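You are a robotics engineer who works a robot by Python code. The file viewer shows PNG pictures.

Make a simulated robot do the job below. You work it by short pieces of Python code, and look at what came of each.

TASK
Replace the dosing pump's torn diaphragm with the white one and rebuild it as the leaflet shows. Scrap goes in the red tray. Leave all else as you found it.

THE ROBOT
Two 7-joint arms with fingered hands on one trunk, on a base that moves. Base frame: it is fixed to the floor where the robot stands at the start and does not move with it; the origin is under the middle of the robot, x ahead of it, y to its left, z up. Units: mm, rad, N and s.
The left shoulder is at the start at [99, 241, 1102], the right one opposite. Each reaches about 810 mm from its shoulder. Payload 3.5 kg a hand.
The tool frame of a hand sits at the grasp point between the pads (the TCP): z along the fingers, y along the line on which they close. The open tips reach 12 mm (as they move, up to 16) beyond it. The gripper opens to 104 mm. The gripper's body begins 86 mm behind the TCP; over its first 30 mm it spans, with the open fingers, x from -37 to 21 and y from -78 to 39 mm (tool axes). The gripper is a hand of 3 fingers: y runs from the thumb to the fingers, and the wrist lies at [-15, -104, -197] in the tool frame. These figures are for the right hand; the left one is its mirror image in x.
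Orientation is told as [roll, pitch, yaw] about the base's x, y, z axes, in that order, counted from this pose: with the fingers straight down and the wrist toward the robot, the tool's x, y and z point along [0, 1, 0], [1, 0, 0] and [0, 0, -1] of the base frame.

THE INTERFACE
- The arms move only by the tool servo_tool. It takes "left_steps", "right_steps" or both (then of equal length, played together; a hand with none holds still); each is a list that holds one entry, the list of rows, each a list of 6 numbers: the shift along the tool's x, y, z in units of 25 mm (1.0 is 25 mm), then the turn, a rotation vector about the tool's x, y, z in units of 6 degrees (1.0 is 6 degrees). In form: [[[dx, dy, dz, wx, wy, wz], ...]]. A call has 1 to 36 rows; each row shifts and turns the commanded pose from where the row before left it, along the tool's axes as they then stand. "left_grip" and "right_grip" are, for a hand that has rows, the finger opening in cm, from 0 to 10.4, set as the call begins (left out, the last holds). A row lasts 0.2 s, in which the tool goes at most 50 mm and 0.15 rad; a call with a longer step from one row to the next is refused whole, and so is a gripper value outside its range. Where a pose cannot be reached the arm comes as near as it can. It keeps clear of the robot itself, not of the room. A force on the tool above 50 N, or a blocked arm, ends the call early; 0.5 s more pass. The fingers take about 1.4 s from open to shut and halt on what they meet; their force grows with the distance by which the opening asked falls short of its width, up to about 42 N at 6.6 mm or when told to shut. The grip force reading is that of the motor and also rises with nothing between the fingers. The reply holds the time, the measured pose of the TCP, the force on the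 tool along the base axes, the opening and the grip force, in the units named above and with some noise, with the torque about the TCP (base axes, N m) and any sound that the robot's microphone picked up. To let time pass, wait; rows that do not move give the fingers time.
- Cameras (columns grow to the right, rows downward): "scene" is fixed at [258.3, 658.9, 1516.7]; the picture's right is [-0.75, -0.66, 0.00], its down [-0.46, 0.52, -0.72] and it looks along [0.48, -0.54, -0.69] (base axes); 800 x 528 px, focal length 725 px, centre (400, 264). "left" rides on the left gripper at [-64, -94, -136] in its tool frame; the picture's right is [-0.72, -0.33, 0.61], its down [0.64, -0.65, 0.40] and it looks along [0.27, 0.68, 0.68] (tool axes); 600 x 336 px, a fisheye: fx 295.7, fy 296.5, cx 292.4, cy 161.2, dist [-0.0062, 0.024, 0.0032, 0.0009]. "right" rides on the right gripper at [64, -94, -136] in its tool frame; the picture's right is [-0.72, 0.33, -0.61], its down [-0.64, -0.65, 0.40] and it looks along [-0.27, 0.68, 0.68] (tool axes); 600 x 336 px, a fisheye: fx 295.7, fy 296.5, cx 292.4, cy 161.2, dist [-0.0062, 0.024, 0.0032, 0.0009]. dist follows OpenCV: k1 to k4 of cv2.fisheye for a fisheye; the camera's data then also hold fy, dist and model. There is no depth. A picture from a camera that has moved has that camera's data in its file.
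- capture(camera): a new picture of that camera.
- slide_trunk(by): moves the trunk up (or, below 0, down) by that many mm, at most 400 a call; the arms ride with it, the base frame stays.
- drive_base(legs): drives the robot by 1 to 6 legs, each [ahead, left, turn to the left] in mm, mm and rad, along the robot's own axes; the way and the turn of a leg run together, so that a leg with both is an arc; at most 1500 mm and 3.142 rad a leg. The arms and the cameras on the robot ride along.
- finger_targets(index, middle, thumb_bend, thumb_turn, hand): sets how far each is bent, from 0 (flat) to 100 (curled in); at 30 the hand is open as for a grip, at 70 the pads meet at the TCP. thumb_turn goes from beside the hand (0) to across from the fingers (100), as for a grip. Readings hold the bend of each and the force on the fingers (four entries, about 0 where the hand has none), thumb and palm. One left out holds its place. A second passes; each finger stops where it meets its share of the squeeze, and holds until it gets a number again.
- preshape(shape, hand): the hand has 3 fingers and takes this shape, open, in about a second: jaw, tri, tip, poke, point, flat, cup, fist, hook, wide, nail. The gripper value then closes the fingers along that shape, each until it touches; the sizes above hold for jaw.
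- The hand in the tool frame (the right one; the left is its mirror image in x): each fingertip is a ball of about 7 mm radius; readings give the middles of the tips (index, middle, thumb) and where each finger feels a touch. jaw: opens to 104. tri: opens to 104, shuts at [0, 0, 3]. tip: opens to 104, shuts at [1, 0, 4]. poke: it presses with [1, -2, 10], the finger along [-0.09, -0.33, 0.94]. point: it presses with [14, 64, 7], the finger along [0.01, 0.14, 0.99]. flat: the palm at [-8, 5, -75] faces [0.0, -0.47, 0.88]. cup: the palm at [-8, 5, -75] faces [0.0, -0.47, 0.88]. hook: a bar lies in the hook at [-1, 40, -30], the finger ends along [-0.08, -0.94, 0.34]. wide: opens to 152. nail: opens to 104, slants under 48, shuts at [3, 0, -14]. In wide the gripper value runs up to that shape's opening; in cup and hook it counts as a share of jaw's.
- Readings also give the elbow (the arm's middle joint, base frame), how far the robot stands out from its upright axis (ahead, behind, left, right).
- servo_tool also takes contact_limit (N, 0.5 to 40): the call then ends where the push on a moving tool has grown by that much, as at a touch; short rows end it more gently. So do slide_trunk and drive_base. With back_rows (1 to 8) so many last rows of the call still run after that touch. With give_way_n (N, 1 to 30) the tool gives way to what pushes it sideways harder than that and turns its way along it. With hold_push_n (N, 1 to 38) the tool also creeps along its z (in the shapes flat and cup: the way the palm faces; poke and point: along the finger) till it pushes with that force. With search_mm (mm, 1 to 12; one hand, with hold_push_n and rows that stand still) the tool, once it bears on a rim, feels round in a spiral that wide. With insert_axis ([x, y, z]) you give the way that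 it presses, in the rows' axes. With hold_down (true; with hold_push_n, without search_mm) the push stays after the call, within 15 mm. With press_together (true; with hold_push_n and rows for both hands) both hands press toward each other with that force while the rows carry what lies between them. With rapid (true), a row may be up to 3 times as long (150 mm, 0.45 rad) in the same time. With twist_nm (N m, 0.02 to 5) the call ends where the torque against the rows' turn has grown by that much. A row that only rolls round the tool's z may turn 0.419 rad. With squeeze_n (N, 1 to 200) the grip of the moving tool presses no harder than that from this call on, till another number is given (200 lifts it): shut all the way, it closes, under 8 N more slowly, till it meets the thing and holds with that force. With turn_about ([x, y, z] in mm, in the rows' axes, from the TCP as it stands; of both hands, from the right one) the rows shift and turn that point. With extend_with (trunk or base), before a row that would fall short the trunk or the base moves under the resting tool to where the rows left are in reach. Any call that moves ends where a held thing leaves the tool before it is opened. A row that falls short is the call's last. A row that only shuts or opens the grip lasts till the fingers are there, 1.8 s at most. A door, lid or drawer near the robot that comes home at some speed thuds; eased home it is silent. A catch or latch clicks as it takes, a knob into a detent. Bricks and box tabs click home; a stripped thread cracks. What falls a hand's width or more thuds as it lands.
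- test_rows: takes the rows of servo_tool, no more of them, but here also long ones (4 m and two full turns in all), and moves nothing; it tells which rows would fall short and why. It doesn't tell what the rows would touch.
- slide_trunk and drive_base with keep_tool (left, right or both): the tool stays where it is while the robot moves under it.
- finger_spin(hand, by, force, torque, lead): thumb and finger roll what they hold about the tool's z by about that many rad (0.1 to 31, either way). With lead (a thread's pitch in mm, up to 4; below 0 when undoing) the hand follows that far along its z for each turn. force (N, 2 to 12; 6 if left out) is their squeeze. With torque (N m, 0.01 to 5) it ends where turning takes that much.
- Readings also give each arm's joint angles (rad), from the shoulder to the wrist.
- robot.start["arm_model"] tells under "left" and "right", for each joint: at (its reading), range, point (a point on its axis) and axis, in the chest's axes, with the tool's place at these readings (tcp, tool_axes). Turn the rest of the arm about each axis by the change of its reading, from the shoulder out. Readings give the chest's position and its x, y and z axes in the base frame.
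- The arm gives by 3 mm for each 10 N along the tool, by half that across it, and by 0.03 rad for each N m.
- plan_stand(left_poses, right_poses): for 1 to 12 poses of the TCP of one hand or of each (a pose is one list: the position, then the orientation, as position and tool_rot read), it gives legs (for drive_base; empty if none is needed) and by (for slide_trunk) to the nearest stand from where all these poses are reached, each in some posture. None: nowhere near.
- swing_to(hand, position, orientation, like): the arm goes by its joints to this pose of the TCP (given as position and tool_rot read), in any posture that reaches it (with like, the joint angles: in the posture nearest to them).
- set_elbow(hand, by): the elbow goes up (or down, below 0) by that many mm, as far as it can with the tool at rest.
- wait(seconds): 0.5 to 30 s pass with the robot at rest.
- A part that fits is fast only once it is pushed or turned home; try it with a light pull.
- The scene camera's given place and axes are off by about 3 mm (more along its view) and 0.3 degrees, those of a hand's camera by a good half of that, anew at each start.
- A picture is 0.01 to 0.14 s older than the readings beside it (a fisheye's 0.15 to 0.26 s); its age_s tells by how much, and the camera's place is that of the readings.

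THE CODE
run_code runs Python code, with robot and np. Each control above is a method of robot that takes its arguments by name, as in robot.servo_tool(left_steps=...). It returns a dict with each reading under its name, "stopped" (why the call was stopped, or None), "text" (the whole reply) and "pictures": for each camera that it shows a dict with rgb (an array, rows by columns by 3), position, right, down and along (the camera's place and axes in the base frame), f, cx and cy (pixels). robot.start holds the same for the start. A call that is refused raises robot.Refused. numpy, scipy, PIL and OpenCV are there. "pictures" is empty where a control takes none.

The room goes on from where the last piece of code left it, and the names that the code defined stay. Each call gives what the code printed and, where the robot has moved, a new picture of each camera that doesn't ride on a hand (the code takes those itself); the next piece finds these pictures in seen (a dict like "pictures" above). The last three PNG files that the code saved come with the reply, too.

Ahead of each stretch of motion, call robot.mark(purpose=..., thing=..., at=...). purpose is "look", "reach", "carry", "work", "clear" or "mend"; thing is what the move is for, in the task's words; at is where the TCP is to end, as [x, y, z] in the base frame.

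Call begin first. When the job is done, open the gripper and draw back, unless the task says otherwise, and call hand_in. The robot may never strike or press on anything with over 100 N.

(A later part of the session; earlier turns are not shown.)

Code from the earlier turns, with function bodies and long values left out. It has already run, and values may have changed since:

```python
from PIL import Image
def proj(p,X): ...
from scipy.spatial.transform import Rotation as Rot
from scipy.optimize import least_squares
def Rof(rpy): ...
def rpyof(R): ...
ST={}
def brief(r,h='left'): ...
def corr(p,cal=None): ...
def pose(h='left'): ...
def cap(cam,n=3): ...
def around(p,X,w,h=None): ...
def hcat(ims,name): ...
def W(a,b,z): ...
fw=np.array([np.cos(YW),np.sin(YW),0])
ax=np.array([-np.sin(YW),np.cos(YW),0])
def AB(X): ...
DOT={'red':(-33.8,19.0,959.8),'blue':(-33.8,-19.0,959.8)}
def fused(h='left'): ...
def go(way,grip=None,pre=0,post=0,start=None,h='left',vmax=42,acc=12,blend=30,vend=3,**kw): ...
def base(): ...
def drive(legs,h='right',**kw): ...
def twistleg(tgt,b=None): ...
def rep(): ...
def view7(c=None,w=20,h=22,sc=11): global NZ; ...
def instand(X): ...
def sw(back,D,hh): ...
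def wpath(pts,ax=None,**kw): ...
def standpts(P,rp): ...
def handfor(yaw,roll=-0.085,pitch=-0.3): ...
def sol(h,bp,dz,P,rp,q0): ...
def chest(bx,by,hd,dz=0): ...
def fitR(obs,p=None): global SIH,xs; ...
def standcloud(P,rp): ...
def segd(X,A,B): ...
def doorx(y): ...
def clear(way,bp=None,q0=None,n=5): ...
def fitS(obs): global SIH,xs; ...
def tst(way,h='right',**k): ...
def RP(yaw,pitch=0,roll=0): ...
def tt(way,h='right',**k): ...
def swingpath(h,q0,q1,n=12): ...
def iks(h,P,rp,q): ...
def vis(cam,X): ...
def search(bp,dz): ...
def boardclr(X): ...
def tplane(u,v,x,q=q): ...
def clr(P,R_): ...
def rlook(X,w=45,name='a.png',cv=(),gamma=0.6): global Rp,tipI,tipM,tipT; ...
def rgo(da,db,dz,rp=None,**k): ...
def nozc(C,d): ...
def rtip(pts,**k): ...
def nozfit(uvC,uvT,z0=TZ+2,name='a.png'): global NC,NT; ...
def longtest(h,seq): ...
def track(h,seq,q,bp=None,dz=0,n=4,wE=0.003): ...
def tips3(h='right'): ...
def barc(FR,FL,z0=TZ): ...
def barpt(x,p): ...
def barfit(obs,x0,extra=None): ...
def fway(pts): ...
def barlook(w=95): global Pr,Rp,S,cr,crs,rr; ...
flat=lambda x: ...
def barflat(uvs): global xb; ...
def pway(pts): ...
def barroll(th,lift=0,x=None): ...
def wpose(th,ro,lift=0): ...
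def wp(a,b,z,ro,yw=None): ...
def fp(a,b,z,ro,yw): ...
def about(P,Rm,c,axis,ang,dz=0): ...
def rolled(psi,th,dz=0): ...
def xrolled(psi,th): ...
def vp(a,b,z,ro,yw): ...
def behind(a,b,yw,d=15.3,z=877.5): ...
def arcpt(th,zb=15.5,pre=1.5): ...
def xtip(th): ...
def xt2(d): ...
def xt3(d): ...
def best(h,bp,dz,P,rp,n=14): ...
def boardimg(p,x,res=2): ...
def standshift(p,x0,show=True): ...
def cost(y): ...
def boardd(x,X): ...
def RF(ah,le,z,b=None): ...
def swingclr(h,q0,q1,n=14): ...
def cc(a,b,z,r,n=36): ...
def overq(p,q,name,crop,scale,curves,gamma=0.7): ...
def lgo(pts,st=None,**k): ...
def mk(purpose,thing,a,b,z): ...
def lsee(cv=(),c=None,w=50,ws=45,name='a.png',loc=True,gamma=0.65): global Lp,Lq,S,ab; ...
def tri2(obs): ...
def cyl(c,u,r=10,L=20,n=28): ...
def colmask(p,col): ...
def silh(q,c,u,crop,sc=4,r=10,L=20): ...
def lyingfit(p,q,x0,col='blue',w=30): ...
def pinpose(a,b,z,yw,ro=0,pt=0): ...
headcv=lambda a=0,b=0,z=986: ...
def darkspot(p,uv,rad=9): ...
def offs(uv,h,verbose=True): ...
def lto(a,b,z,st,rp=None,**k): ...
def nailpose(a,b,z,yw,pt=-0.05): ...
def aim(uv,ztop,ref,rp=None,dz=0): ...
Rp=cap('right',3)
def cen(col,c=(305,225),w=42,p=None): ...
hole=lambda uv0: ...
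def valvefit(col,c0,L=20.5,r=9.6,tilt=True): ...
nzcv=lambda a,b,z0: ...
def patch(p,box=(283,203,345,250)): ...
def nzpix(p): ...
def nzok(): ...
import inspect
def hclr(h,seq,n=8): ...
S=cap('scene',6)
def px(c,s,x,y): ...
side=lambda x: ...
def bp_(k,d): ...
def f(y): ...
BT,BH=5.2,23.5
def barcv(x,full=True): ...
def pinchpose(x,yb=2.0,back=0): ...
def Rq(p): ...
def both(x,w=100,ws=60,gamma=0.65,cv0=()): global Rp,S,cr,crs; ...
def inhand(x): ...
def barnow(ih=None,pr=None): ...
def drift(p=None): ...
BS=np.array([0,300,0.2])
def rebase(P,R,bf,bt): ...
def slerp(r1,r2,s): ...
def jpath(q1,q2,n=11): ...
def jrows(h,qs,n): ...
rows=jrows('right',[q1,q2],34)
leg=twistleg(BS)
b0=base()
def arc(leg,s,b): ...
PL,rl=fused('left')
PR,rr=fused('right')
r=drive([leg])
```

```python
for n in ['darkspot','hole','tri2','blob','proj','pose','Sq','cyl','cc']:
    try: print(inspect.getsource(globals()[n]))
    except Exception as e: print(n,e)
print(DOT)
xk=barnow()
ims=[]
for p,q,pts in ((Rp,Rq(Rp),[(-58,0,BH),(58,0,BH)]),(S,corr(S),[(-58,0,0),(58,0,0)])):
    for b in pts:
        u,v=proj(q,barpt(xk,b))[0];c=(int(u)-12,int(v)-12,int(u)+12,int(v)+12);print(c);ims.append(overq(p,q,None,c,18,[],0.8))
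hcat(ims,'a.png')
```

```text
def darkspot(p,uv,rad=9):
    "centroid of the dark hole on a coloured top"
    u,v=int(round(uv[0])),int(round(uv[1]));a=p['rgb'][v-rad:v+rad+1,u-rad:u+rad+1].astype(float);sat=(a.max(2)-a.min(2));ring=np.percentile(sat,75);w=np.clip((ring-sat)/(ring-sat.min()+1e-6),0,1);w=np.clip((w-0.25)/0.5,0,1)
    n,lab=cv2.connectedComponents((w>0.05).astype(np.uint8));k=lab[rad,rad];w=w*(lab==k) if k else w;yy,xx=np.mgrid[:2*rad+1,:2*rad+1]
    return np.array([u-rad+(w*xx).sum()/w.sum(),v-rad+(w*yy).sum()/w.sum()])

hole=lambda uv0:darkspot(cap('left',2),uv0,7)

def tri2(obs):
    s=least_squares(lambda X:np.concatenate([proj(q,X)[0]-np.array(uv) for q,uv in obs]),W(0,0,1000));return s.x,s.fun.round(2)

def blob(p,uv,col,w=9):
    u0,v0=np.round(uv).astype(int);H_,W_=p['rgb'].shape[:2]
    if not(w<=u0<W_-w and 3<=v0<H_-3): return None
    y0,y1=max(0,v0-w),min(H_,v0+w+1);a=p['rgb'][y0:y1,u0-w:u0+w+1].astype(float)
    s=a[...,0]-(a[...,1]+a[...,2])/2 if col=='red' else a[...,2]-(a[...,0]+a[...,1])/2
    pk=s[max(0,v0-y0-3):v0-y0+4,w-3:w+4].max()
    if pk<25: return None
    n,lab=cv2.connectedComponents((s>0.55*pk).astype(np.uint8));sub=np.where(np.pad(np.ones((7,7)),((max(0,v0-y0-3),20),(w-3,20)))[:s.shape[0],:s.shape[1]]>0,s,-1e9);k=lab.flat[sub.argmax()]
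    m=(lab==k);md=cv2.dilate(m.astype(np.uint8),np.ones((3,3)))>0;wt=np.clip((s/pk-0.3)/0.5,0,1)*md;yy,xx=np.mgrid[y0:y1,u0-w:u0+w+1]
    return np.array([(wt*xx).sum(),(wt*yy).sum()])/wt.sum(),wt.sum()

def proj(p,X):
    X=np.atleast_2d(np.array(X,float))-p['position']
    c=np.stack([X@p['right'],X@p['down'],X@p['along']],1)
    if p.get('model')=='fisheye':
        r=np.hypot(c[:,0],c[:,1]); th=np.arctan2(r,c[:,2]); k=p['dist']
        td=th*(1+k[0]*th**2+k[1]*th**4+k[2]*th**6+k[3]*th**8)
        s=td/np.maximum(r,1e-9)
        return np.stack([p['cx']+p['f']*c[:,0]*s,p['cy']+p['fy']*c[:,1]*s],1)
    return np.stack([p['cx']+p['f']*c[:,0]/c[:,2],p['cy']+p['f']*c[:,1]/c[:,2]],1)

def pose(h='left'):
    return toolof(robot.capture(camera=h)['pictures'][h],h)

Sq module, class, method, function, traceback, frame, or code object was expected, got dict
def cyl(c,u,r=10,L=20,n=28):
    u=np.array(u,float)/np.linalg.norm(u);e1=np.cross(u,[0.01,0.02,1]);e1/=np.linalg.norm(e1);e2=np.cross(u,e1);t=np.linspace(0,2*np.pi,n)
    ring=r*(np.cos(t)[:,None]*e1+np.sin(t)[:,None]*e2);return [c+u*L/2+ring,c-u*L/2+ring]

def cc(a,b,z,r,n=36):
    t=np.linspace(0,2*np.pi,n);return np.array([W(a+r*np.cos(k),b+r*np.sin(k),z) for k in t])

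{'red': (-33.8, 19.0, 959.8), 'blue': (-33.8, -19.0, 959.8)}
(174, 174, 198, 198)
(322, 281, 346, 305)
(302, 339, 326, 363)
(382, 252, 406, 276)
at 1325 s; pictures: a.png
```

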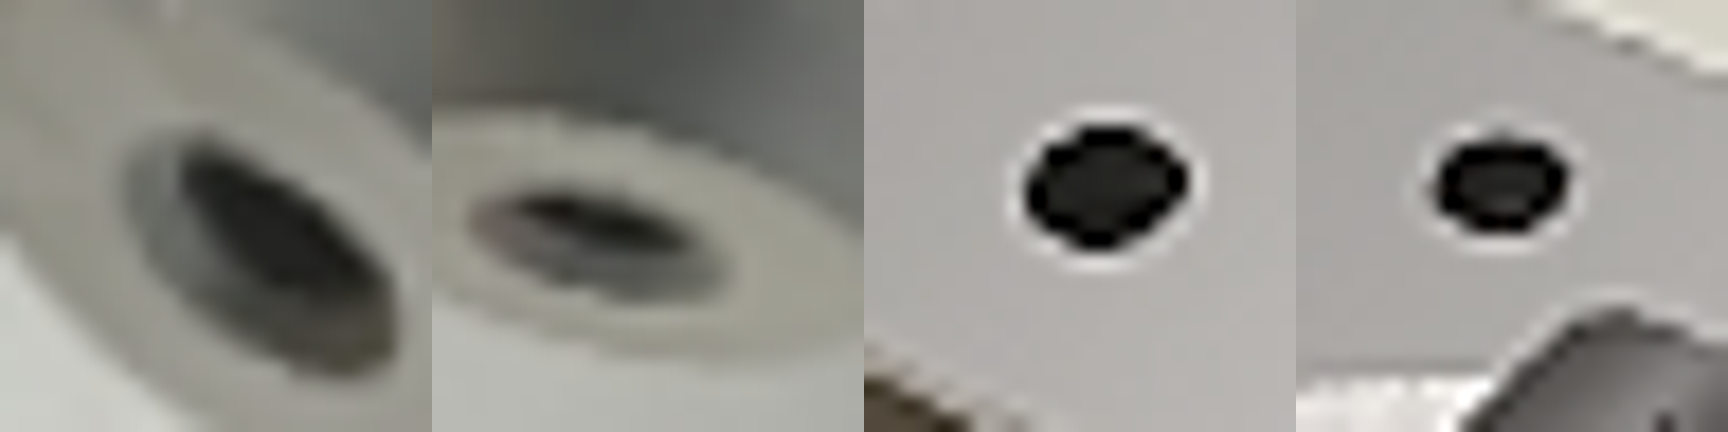

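```python
def zooms(items,w=12,sc=15,name='a.png',cv=(),per=5,gamma=0.8):
    ims=[];cs=[]
    for p,X in items:
        q=Rq(p) if p['cam']=='right' else corr(p)
        u,v=proj(q,X)[0];c=(int(u)-w,int(v)-w,int(u)+w,int(v)+w);cs.append(c[:2]);ims.append(overq(p,q,None,c,sc,cv,gamma))
    n=len(ims);s=2*w*sc;im=Image.new('RGB',(s*min(n,per),s*((n-1)//per+1)))
    for i,k in enumerate(ims): im.paste(k,(s*(i%per),s*(i//per)))
    im.save(name);print(cs)
    return lambda i,x,y:np.array([cs[i][0]+(x-s*(i%per))/sc-0.5,cs[i][1]+(y-s*(i//per))/sc-0.5])
CR=[(-70.5,17,2),(-70.5,-17,BT),(70.5,17,2),(-19,0,BT)];CS=[(-70.5,17,0),(-70.5,-17,0),(70.5,17,0),(70.5,-17,0),(-19,0,0)]
Z=zooms([(Rp,barpt(xk,b)) for b in CR]+[(Rp,W(0,58,1021.5))]+[(S,barpt(xk,b)) for b in CS])
```

```text
[(189, 119), (165, 149), (359, 257), (243, 193), (129, 249), (309, 359), (275, 341), (406, 251), (374, 237), (331, 308)]
at 1325 s; pictures: a.png
```

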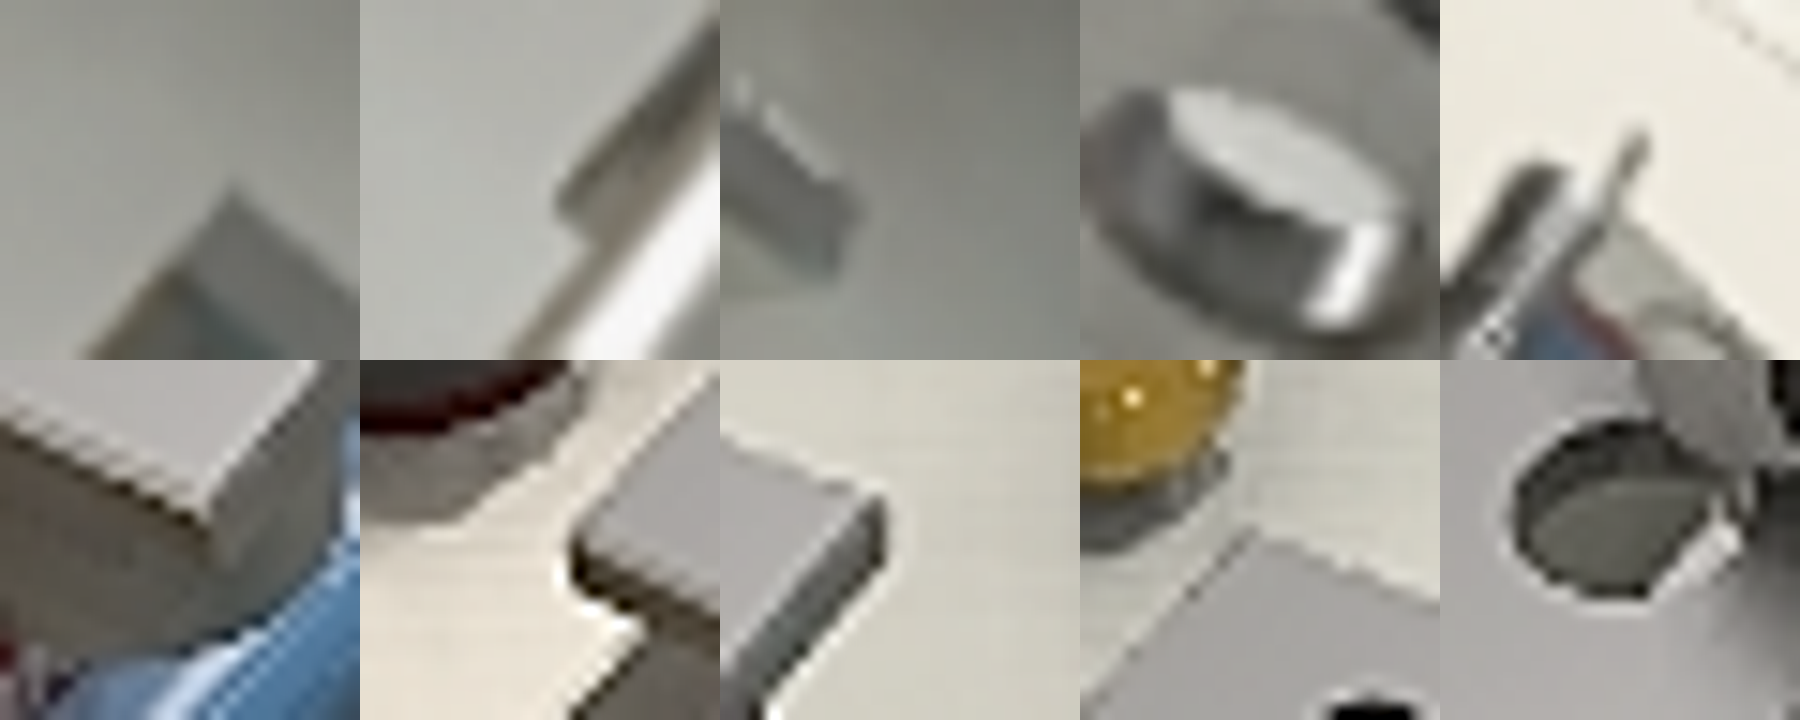

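```python
oR=[((-1,1,0,'c'),Z(0,236,178)),((-1,1,1,'c'),Z(0,178,265)),((-1,-1,1,'c'),Z(1,552,208)),((1,1,0,'c'),Z(2,862,200)),((1,1,1,'c'),Z(2,836,280)),((-58,0,2,'h'),np.array([187.9,187.7])),((58,0,2,'h'),np.array([330.8,294.2]))]
oS=[((-1,1,0,'c'),Z(5,203,514)),((-1,-1,0,'c'),Z(6,572,530)),((1,1,0,'c'),Z(7,880,490)),((1,-1,0,'c'),Z(8,1250,526)),((-19,0,0,'h'),Z(9,1628,510)),((-58,0,0,'h'),np.array([314.9,348.9])),((58,0,0,'h'),np.array([392.9,261.8]))]
def camadj(q,x):
    g=dict(q);g['position']=q['position']+x[:3];M=Rot.from_rotvec(x[3:]*0.001).as_matrix()@np.stack([q['right'],q['down'],q['along']],1);g['right'],g['down'],g['along']=M.T;return g
def barrel(x):
    R=Rot.from_euler('xyz',x[3:6]).as_matrix();X=R[:,0];U=-R[:,2]
    print('bar top centre',AB(x[:3]),'yaw err %.4f'%np.arctan2(X@fw,-X@ax),'up-axis lean a %.4f b %.4f'%(U@fw,U@ax),'\n   feet',[AB(barpt(x,[k*58,0,BH])) for k in (-1,1)],'top holes',[AB(barpt(x,[k*58,0,0])) for k in (-1,1)])
def f(y):
    x=y[:6];d=y[6:10];q=camadj(Rq(Rp),y[10:16])
    e=[proj(q,barpt(x,bp_(k,d)))[0]-uv for k,uv in oR]+[proj(corr(S),barpt(x,bp_(k,d)))[0]-uv for k,uv in oS]
    return np.r_[np.concatenate(e)/0.3,(proj(q,W(0,58,1021.5))[0]-Z(4,1570,182))/0.7,y[10:13]/2,y[13:16]/4,(d-[70,17,5,23.5])/2]
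s=least_squares(f,np.r_[xk,70,17,5,23.5,np.zeros(6)]);y=s.x;barrel(y[:6]);barrel(xk);print('dims',y[6:10].round(2),'cam',y[10:].round(1),(s.fun[:30]*0.3).round(1))
```

```text
bar top centre (-89.9, 7.3, 1074.6) yaw err 0.0318 up-axis lean a 0.0465 b 0.0059 
   feet [(-92.8, 65.1, 1050.9), (-89.1, -50.8, 1051.4)] top holes [(-91.7, 65.3, 1074.3), (-88.0, -50.7, 1074.8)]
bar top centre (-92.2, 9.7, 1074.4) yaw err 0.0096 up-axis lean a 0.0109 b 0.0070 
   feet [(-93.0, 67.5, 1050.5), (-91.9, -48.5, 1051.3)] top holes [(-92.7, 67.6, 1074.0), (-91.6, -48.3, 1074.8)]
dims [70.77 16.71  4.66 23.26] cam [ 0.7 -0.4  0.3  1.3 -3.6 -7.4] [ 0.2  0.5 -0.4 -0.2  0.1 -0.2 -0.4 -0.2  0.3  0.2 -0.1 -0.2  0.3  0.2  0.4 -0.5 -0.4  0.3  0.2  0.  -0.1 -0.2  0.1 -0.1 -0.   0.2 -0.  -0.1  0.7 -0. ]
at 1325 s; pictures: none, as the robot has not moved
```

```python
xk=y[:6].copy();BT,BH=4.7,23.2
studs=[cc(0,k*58,z,3,14) for k in (1,-1) for z in (985.7,1020.5)]
Z2=zooms([(S,W(0,58,1004)),(S,W(0,-58,1004))],w=24,sc=16,cv=studs,name='b.png')
def bartarget(a,b,z,yw=0,la=0,lb=0):
    R=np.stack([-ax,-fw,[0,0,-1.]],1)
    R=Rot.from_rotvec(np.array([0,0,yw])+la*ax-lb*fw).as_matrix()@R
    return np.r_[W(a,b,z),Rot.from_matrix(R).as_euler('xyz')]
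def handfor(xt,x,pr):
    P,rp=pr;Rx=Rot.from_euler('xyz',x[3:6]).as_matrix();Rt=Rot.from_euler('xyz',xt[3:6]).as_matrix();D=Rt@Rx.T
    return xt[:3]+D@(P-x[:3]),rpyof(D@Rof(rp))
barrel(bartarget(0,0,1054));print(np.linalg.det(np.stack([-ax,-fw,[0,0,-1.]],1)))
pr=pose('right');way=[handfor(bartarget(-22,0,1066),xk,pr),handfor(bartarget(0,0,1061),xk,pr),handfor(bartarget(0,0,1054),xk,pr)]
track('right',way+[handfor(bartarget(0,0,1023),xk,pr)],ST['right_joint angles'],wE=0.01)
```

```text
[(223, 326), (301, 251)]
bar top centre (0.0, 0.0, 1054.0) yaw err -0.0000 up-axis lean a -0.0000 b 0.0000 
   feet [(-0.0, 58.0, 1030.8), (0.0, -58.0, 1030.8)] top holes [(-0.0, 58.0, 1054.0), (0.0, -58.0, 1054.0)]
1.0000000000000002
(-28.1, 4.3, 1063.9) err 0.0 [ 0.82  0.17 -0.88  1.77 -1.53 -0.96  1.51] margin 0.57 elbow (-361.6, -229.4, 861.3)
(-6.1, 4.3, 1058.9) err 0.0 [ 0.85  0.15 -0.87  1.67 -1.56 -0.94  1.59] margin 0.55 elbow (-353.5, -224.4, 867.4)
(-6.1, 4.3, 1051.9) err 0.0 [ 0.86  0.17 -0.9   1.66 -1.56 -0.97  1.62] margin 0.55 elbow (-351.6, -228.7, 869.3)
(-6.1, 4.3, 1020.9) err 0.0 [ 0.87  0.19 -0.98  1.59 -1.59 -1.05  1.72] margin 0.58 elbow (-352.2, -235.8, 869.4)
at 1325 s; pictures: b.png
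```

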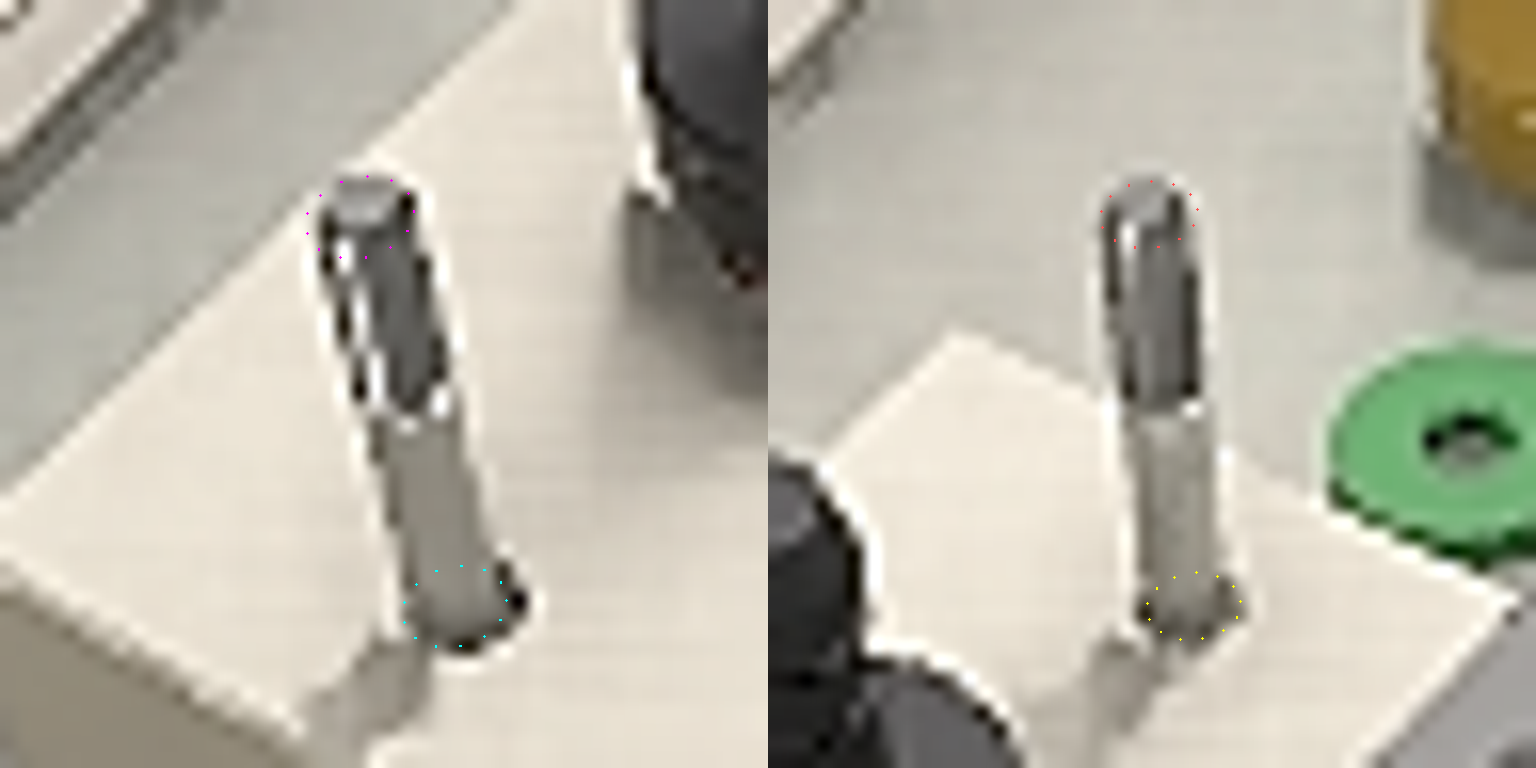

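```python
IH=inhand(xk)
r=go(way,h='right',start=pr,vmax=11,acc=3,vend=1.5,blend=8,post=3)
xk=barnow();barrel(xk);both(xk,w=115,ws=75,cv0=studs)
```

```text
t 1328.4 stop: None | P [650.6, 384.2, 1054.1] rot [2.842, -1.534, -2.726] F [-0.3, 0.5, -3.4] T [0.0, 0.03, -0.02] gap 0.1 gf 27.7 
    tips [[5.5, 4.6, 3.8], [-10.6, 6.5, 4.5], [-0.5, -8.3, 3.0]] ff [16.7, 7.8, 0.1, 0.0, 27.6, 0.1]
    > left_mean force: [-0.16, 0.24, 0.07]
    > right_mean force: [-0.02, 0.17, -3.05]
    > right_touch: [[6.4, 2.0, 3.5], [-10.8, 3.0, 3.6], [-0.4, -4.3, 3.0]]
    > right joints allow a turn about the tool's z of: [2.269, -5.236]
    > stops so far: 1
    rows 13 camP [ 650.1  384.2 1053.2] [2.858, -1.5351, -2.7402] q [0.901, 0.19, -0.941, 1.667, -1.503, -1.012, 1.602] elbow [347.3, 100.3, 873.7]
bar top centre (-0.6, -0.9, 1055.2) yaw err 0.0007 up-axis lean a 0.0040 b -0.0028 
   feet [(-0.8, 57.2, 1032.2), (-0.7, -58.8, 1031.8)] top holes [(-0.7, 57.1, 1055.4), (-0.6, -58.9, 1055.0)]
tips [(-2.7, 8.8, 1058.4), (-2.5, -7.3, 1060.2), (-3.2, 2.9, 1045.4)]
(145, 105, 375, 335) 3.9130434782608696 (209, 205, 359, 355) 6.0
at 1328 s; pictures: scene, a.png
```

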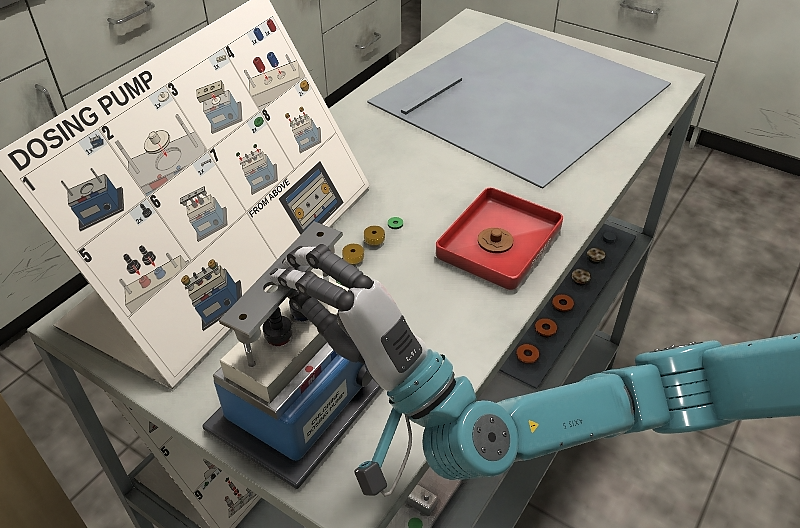

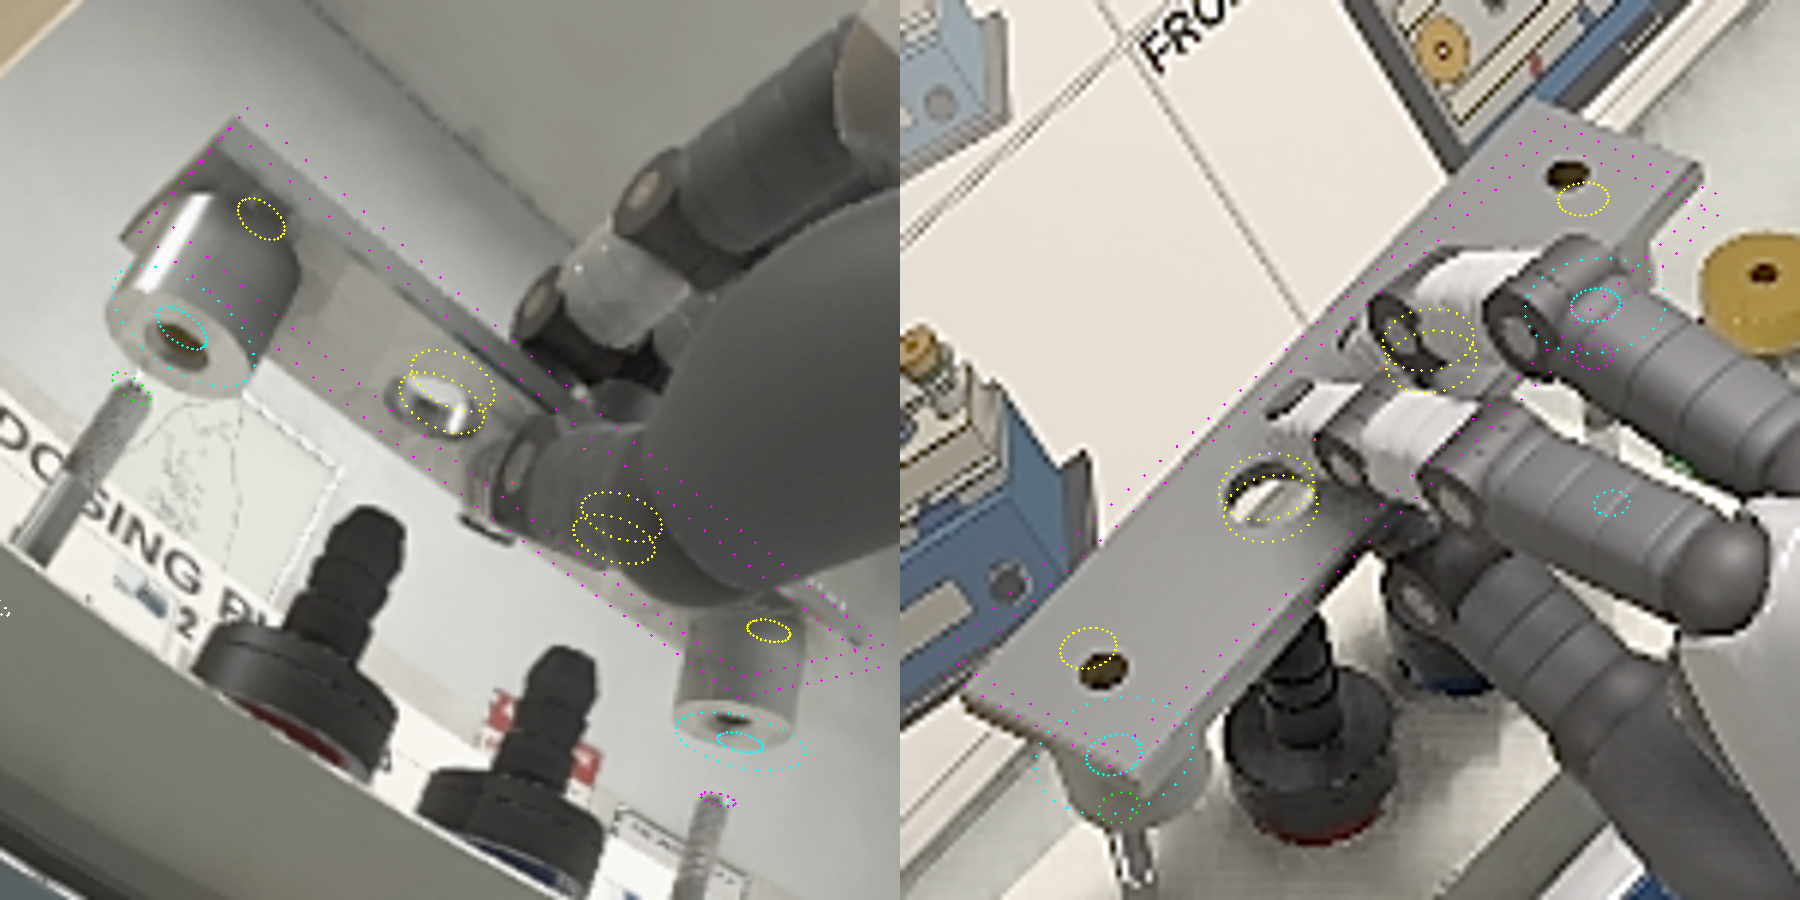

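```python
xk0=xk.copy();xk=bartarget(-0.5,0,1055,yw=0.03,lb=0.05)
IT=[(Rp,barpt(xk,b)) for b in [(-70.5,17,2),(-70.5,-17,BT),(70.5,17,2),(-58,0,BH),(58,0,BH)]]+[(Rp,W(0,58,1021.5)),(Rp,W(0,-58,1021.5)),(Rp,W(0,19,1027.6)),(Rp,W(0,-19,1027.6))]+[(S,barpt(xk,b)) for b in [(-70.5,17,0),(-70.5,-17,0),(70.5,17,0),(70.5,-17,0),(-58,0,0),(58,0,0)]]
Z=zooms(IT)
```

```text
[(191, 124), (164, 153), (355, 255), (177, 180), (320, 279), (167, 190), (316, 295), (228, 225), (276, 259), (235, 321), (204, 306), (329, 221), (301, 209), (229, 304), (308, 223)]
at 1328 s; pictures: a.png
```

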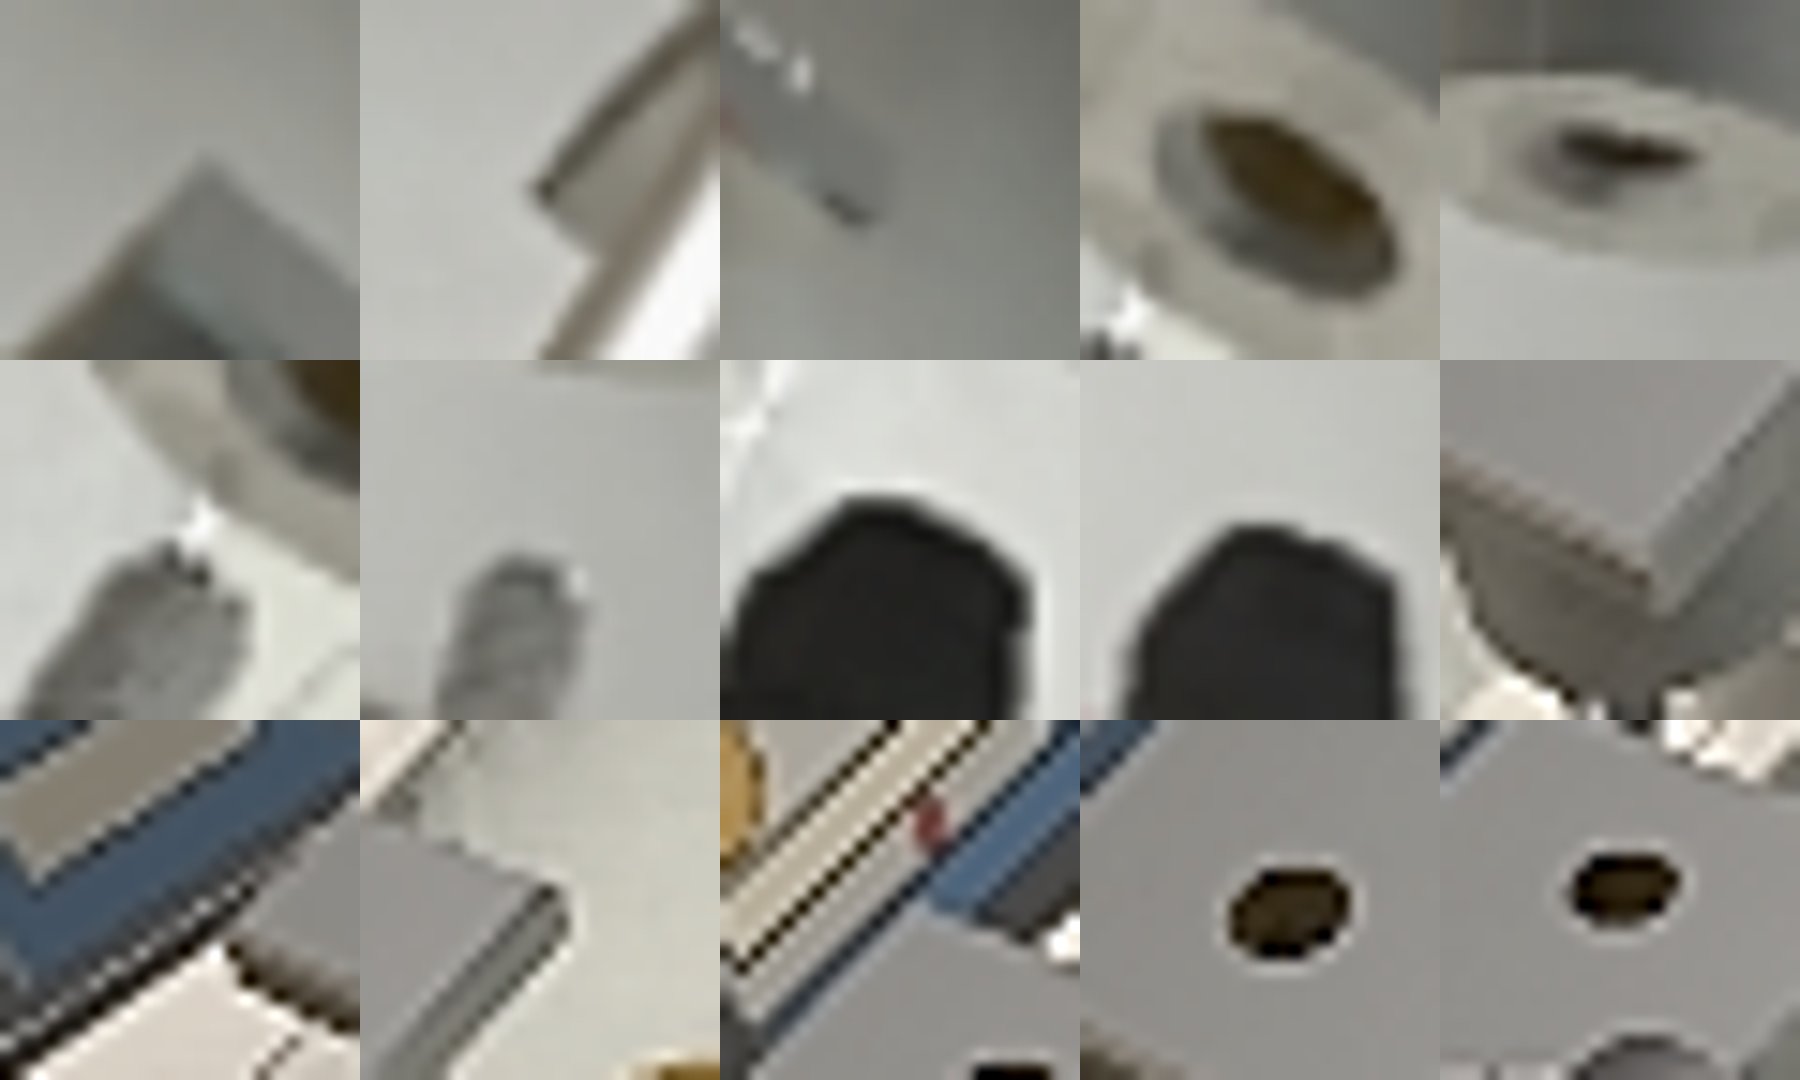

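```python
DIM=[70.7,16.8,BT,BH]
def fitbar(oR,oS,anch,x0):
    def f(y):
        x=y[:6];q=camadj(Rq(Rp),y[6:12])
        e=[proj(q,barpt(x,bp_(k,DIM)))[0]-uv for k,uv in oR]+[proj(corr(S),barpt(x,bp_(k,DIM)))[0]-uv for k,uv in oS]
        return np.r_[np.concatenate(e)/0.3,np.concatenate([(proj(q,X)[0]-uv)/sg for X,uv,sg in anch]),y[6:9]/2,y[9:12]/5]
    s=least_squares(f,np.r_[x0,np.zeros(6)]);y=s.x;barrel(y[:6]);n=2*(len(oR)+len(oS));print('cam',y[6:].round(1),(s.fun[:n]*0.3).round(1),'anch',s.fun[n:-6].round(1))
    J=s.jac;print('sd',np.sqrt(np.diag(np.linalg.inv(J.T@J)))[:6].round(3));return y[:6],y[6:]
oR=[((-1,1,0,'c'),Z(0,208,150)),((-1,1,1,'c'),Z(0,143,240)),((-1,-1,1,'c'),Z(1,530,190)),((1,1,1,'c'),Z(2,868,226)),((-58,0,2,'h'),Z(3,1277,203)),((58,0,2,'h'),Z(4,1618,166))]
oS=[((-1,1,0,'c'),Z(9,1650,568)),((-1,-1,0,'c'),Z(10,222,930)),((1,1,0,'c'),Z(11,555,880)),((1,-1,0,'c'),Z(12,925,905)),((-58,0,0,'h'),Z(13,1290,914)),((58,0,0,'h'),Z(14,1625,889))]
an=[(W(0,58,1021.5),Z(5,190,580),0.4),(W(0,-58,1021.5),Z(6,528,570),0.4),(W(0.1,19,1027.6),Z(7,930,553),1.2),(W(0.2,-19,1027.6),Z(8,1308,565),1.2)]
xk,cadj=fitbar(oR,oS,an,xk)
```

```text
bar top centre (-1.2, 0.2, 1055.9) yaw err 0.0424 up-axis lean a 0.0129 b 0.0624 
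   feet [(-3.9, 56.6, 1029.2), (1.0, -59.1, 1036.4)] top holes [(-3.6, 58.0, 1052.3), (1.3, -57.7, 1059.5)]
cam [-0.   1.4  0.2  7.2 -6.2 -8.4] [ 0.3  0.5  0.5  0.3  0.3  0.1  0.6 -0.1 -0.2 -0.5  0.2 -0.  -0.5  0.1 -0.4  0.3  0.1  0.5 -1.  -0.3 -0.2  0.5 -0.2  0.4] anch [-4.7 -0.9 -0.6 -1.2 -2.5  1.  -3.2  0.6]
sd [0.16 0.12 0.15 0.01 0.   0.  ]
at 1328 s; pictures: none, as the robot has not moved
```

```python
pr=pose('right');IH=inhand(xk);Rp1=Rp
r=go([handfor(bartarget(0,0.3,1052),xk,pr),handfor(bartarget(0,0.3,1048),xk,pr)],h='right',start=pr,vmax=5,acc=2,vend=1,blend=3,post=3,contact_limit=3)
xk=barnow();barrel(xk)
def look2(xk):
    global Rp,S,Z
    Rp=cap('right',5);S=cap('scene',5)
    IT=[(Rp,barpt(xk,b)) for b in [(-70.5,17,2),(-70.5,-17,BT),(70.5,17,2),(-58,0,BH),(58,0,BH)]]+[(Rp,W(0,58,1021.5)),(Rp,W(0,-58,1021.5)),(Rp,W(0,19,1027.6)),(Rp,W(0,-19,1027.6))]+[(S,barpt(xk,b)) for b in [(-70.5,17,0),(-70.5,-17,0),(70.5,17,0),(70.5,-17,0),(-58,0,0),(58,0,0)]]
    Z=zooms(IT,name='b.png')
    cv=barcv(xk)+studs
    q=camadj(Rq(Rp),cadj);cr=around(Rp,barpt(xk,[-12,0,20]),115);crs=around(S,barpt(xk,[0,0,10]),75)
    hcat([overq(Rp,q,None,cr,450/115,cv,0.65),overq(S,corr(S),None,crs,6,cv,0.65)],'a.png')
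look2(xk)
```

```text
t 1330.8 stop: None | P [652.5, 384.6, 1047.5] rot [2.205, -1.486, -2.125] F [0.3, 0.5, -2.4] T [-0.02, 0.03, 0.02] gap 0.1 gf 27.9 
    tips [[5.5, 4.6, 3.8], [-9.9, 7.8, 4.0], [0.6, -9.2, 2.9]] ff [16.9, 8.5, 0.0, 0.0, 28.3, 0.0]
    > left_mean force: [-0.16, 0.02, -0.07]
    > right_mean force: [0.01, -0.25, -3.36]
    > right_touch: [[5.5, 2.2, 4.4], [-9.4, 3.0, 2.4], [1.2, -3.8, 3.0]]
    > right joints allow a turn about the tool's z of: [2.094, -5.236]
    > stops so far: 1
    rows 8 camP [ 652.2  384.6 1046.5] [2.2103, -1.4862, -2.1316] q [0.897, 0.143, -0.948, 1.593, -1.573, -1.086, 1.674] elbow [344.1, 114.7, 873.0]
bar top centre (0.8, -0.1, 1049.2) yaw err 0.0034 up-axis lean a -0.0047 b 0.0052 
   feet [(0.7, 57.8, 1025.7), (1.1, -58.2, 1026.3)] top holes [(0.6, 57.9, 1048.9), (1.0, -58.1, 1049.5)]
[(193, 123), (165, 152), (355, 253), (179, 179), (321, 277), (175, 184), (321, 282), (236, 217), (283, 249), (232, 322), (203, 306), (330, 228), (303, 216), (227, 305), (309, 229)]
at 1331 s; pictures: scene, b.png, a.png
```

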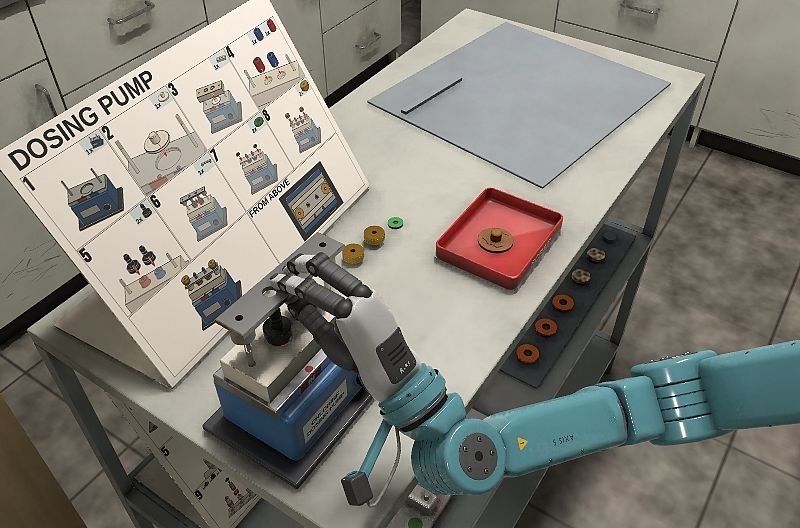

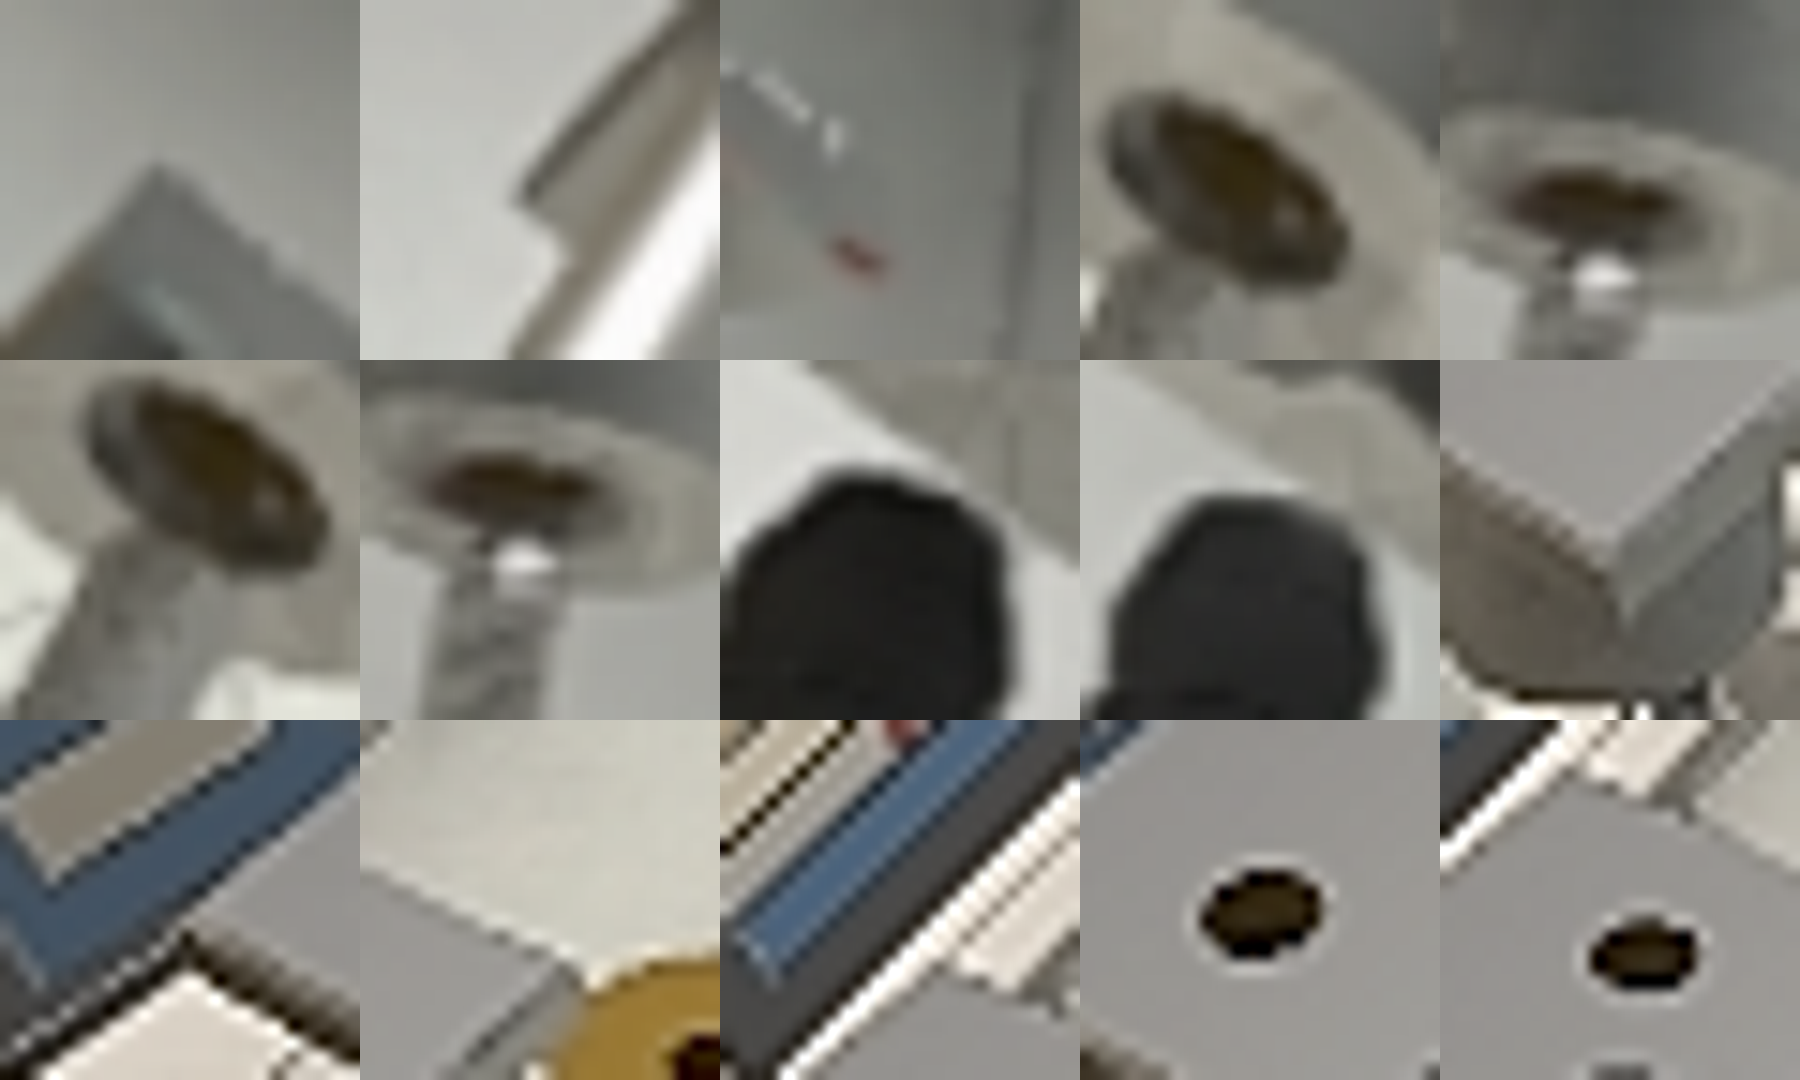

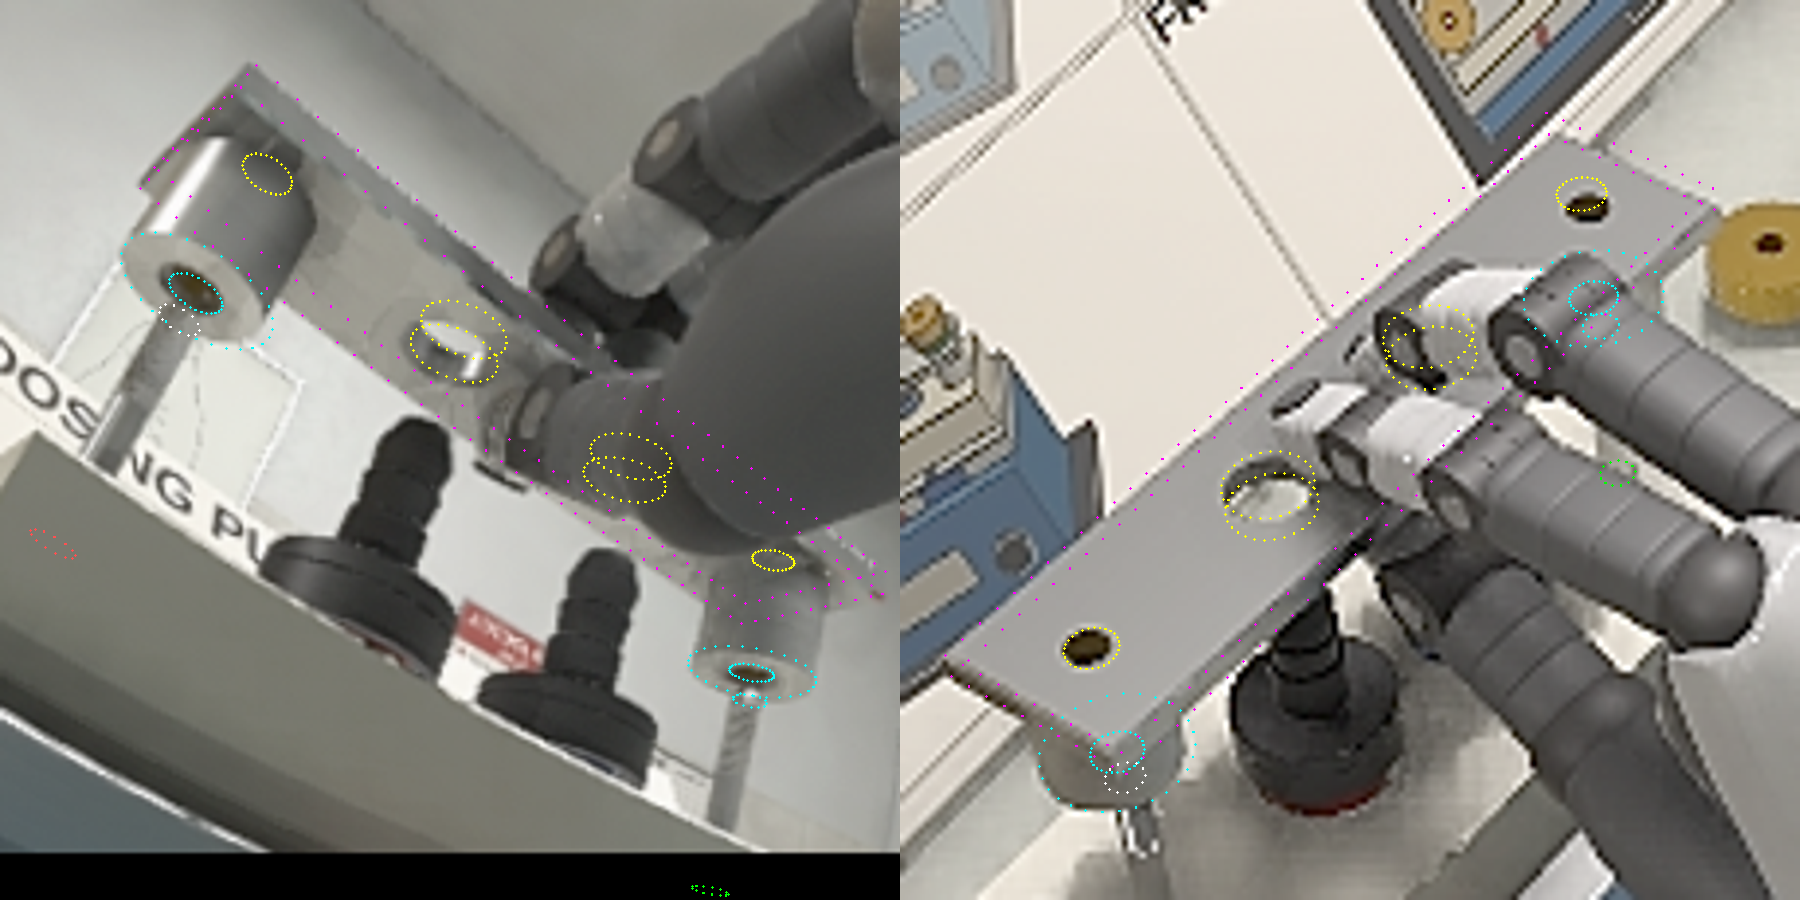

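```python
oR=[((-1,1,0,'c'),Z(0,160,157)),((-1,-1,1,'c'),Z(1,514,202)),((1,1,1,'c'),Z(2,878,275)),((-58,0,2,'h'),Z(3,1227,189)),((58,0,2,'h'),Z(4,1588,213))]
oS=[((-1,1,0,'c'),Z(9,1613,565)),((-1,-1,0,'c'),Z(10,185,925)),((1,1,0,'c'),Z(11,570,960)),((1,-1,0,'c'),Z(12,945,968)),((-58,0,0,'h'),Z(13,1262,914)),((58,0,0,'h'),Z(14,1644,956))]
an=[(W(0,58,1021.5),Z(5,172,547),0.4),(W(0,-58,1021.5),Z(6,513,550),0.4),(W(0.1,19,1027.6),Z(7,915,517),2),(W(0.2,-19,1027.6),Z(8,1275,520),2)]
xk,cadj=fitbar(oR,oS,an,xk)
```

```text
bar top centre (0.5, 0.1, 1047.5) yaw err -0.0111 up-axis lean a 0.0150 b -0.0149 
   feet [(0.8, 58.5, 1025.1), (-0.5, -57.5, 1023.4)] top holes [(1.1, 58.1, 1048.3), (-0.1, -57.9, 1046.6)]
cam [-2.  -0.  -0.6  2.2  0.9 -4. ] [ 0.1  0.2  0.   0.  -0.2  0.1 -0.3 -0.3  0.7  0.2 -0.  -0.2 -0.3 -0.1  0.4  0.1 -0.7 -0.6  0.2  0.4  0.   0.3] anch [ 0.4  0.1 -0.7 -1.  -1.2  0.8 -1.5  0.7]
sd [0.16 0.12 0.15 0.01 0.   0.  ]
at 1331 s; pictures: none, as the robot has not moved
```

```python
def rmove(da,db,dz,step=1.5,lim=3,post=2,grip=None,**kw):
    P,rp=fused('right');d=da*fw+db*ax+np.array([0,0,dz]);n=max(1,int(np.ceil(np.linalg.norm(d)/step)));v=Rof(rp).T@d/n/25
    a={'right_steps':[[[float(v[0]),float(v[1]),float(v[2]),0,0,0]]*n+[[0]*6]*post]}
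    if grip is not None:a['right_grip']=grip
    if lim: a['contact_limit']=lim
    r=brief(robot.servo_tool(**a,**kw),'right');print('    camP',AB(pose('right')[0]));return r
IH=inhand(xk);print(AB(pose('right')[0]))
r=rmove(0,-0.3,-13,step=1.3,lim=2.5)
xk=barnow();barrel(xk);look2(xk)
```

```text
(-4.6, 3.5, 1046.5)
t 1333.7 stop: None | P [651.0, 384.5, 1034.0] rot [2.205, -1.485, -2.131] F [0.3, -0.5, -3.5] T [-0.02, 0.0, 0.03] gap 0.2 gf 27.8 
    tips [[5.5, 4.6, 3.8], [-11.4, 6.8, 3.4], [0.6, -9.2, 2.9]] ff [17.6, 7.5, 0.1, 0.1, 28.4, 0.1]
    > left_mean force: [0.14, -0.07, -0.4]
    > right_mean force: [0.51, -1.23, -3.56]
    > right_touch: [[5.9, 1.3, 4.1], [-11.2, 1.8, 2.3], [1.1, -3.9, 2.9]]
    > right joints allow a turn about the tool's z of: [2.094, -5.236]
    > stops so far: 1
    camP (-4.8, 1.7, 1032.4)
bar top centre (0.3, -1.7, 1033.4) yaw err -0.0117 up-axis lean a 0.0163 b -0.0149 
   feet [(0.6, 56.6, 1011.1), (-0.7, -59.4, 1009.4)] top holes [(1.0, 56.3, 1034.3), (-0.4, -59.7, 1032.6)]
[(191, 123), (164, 153), (356, 256), (177, 179), (321, 280), (184, 162), (323, 263), (241, 196), (286, 229), (235, 332), (207, 316), (334, 241), (307, 229), (231, 315), (312, 242)]
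at 1334 s; pictures: scene, b.png, a.png
```

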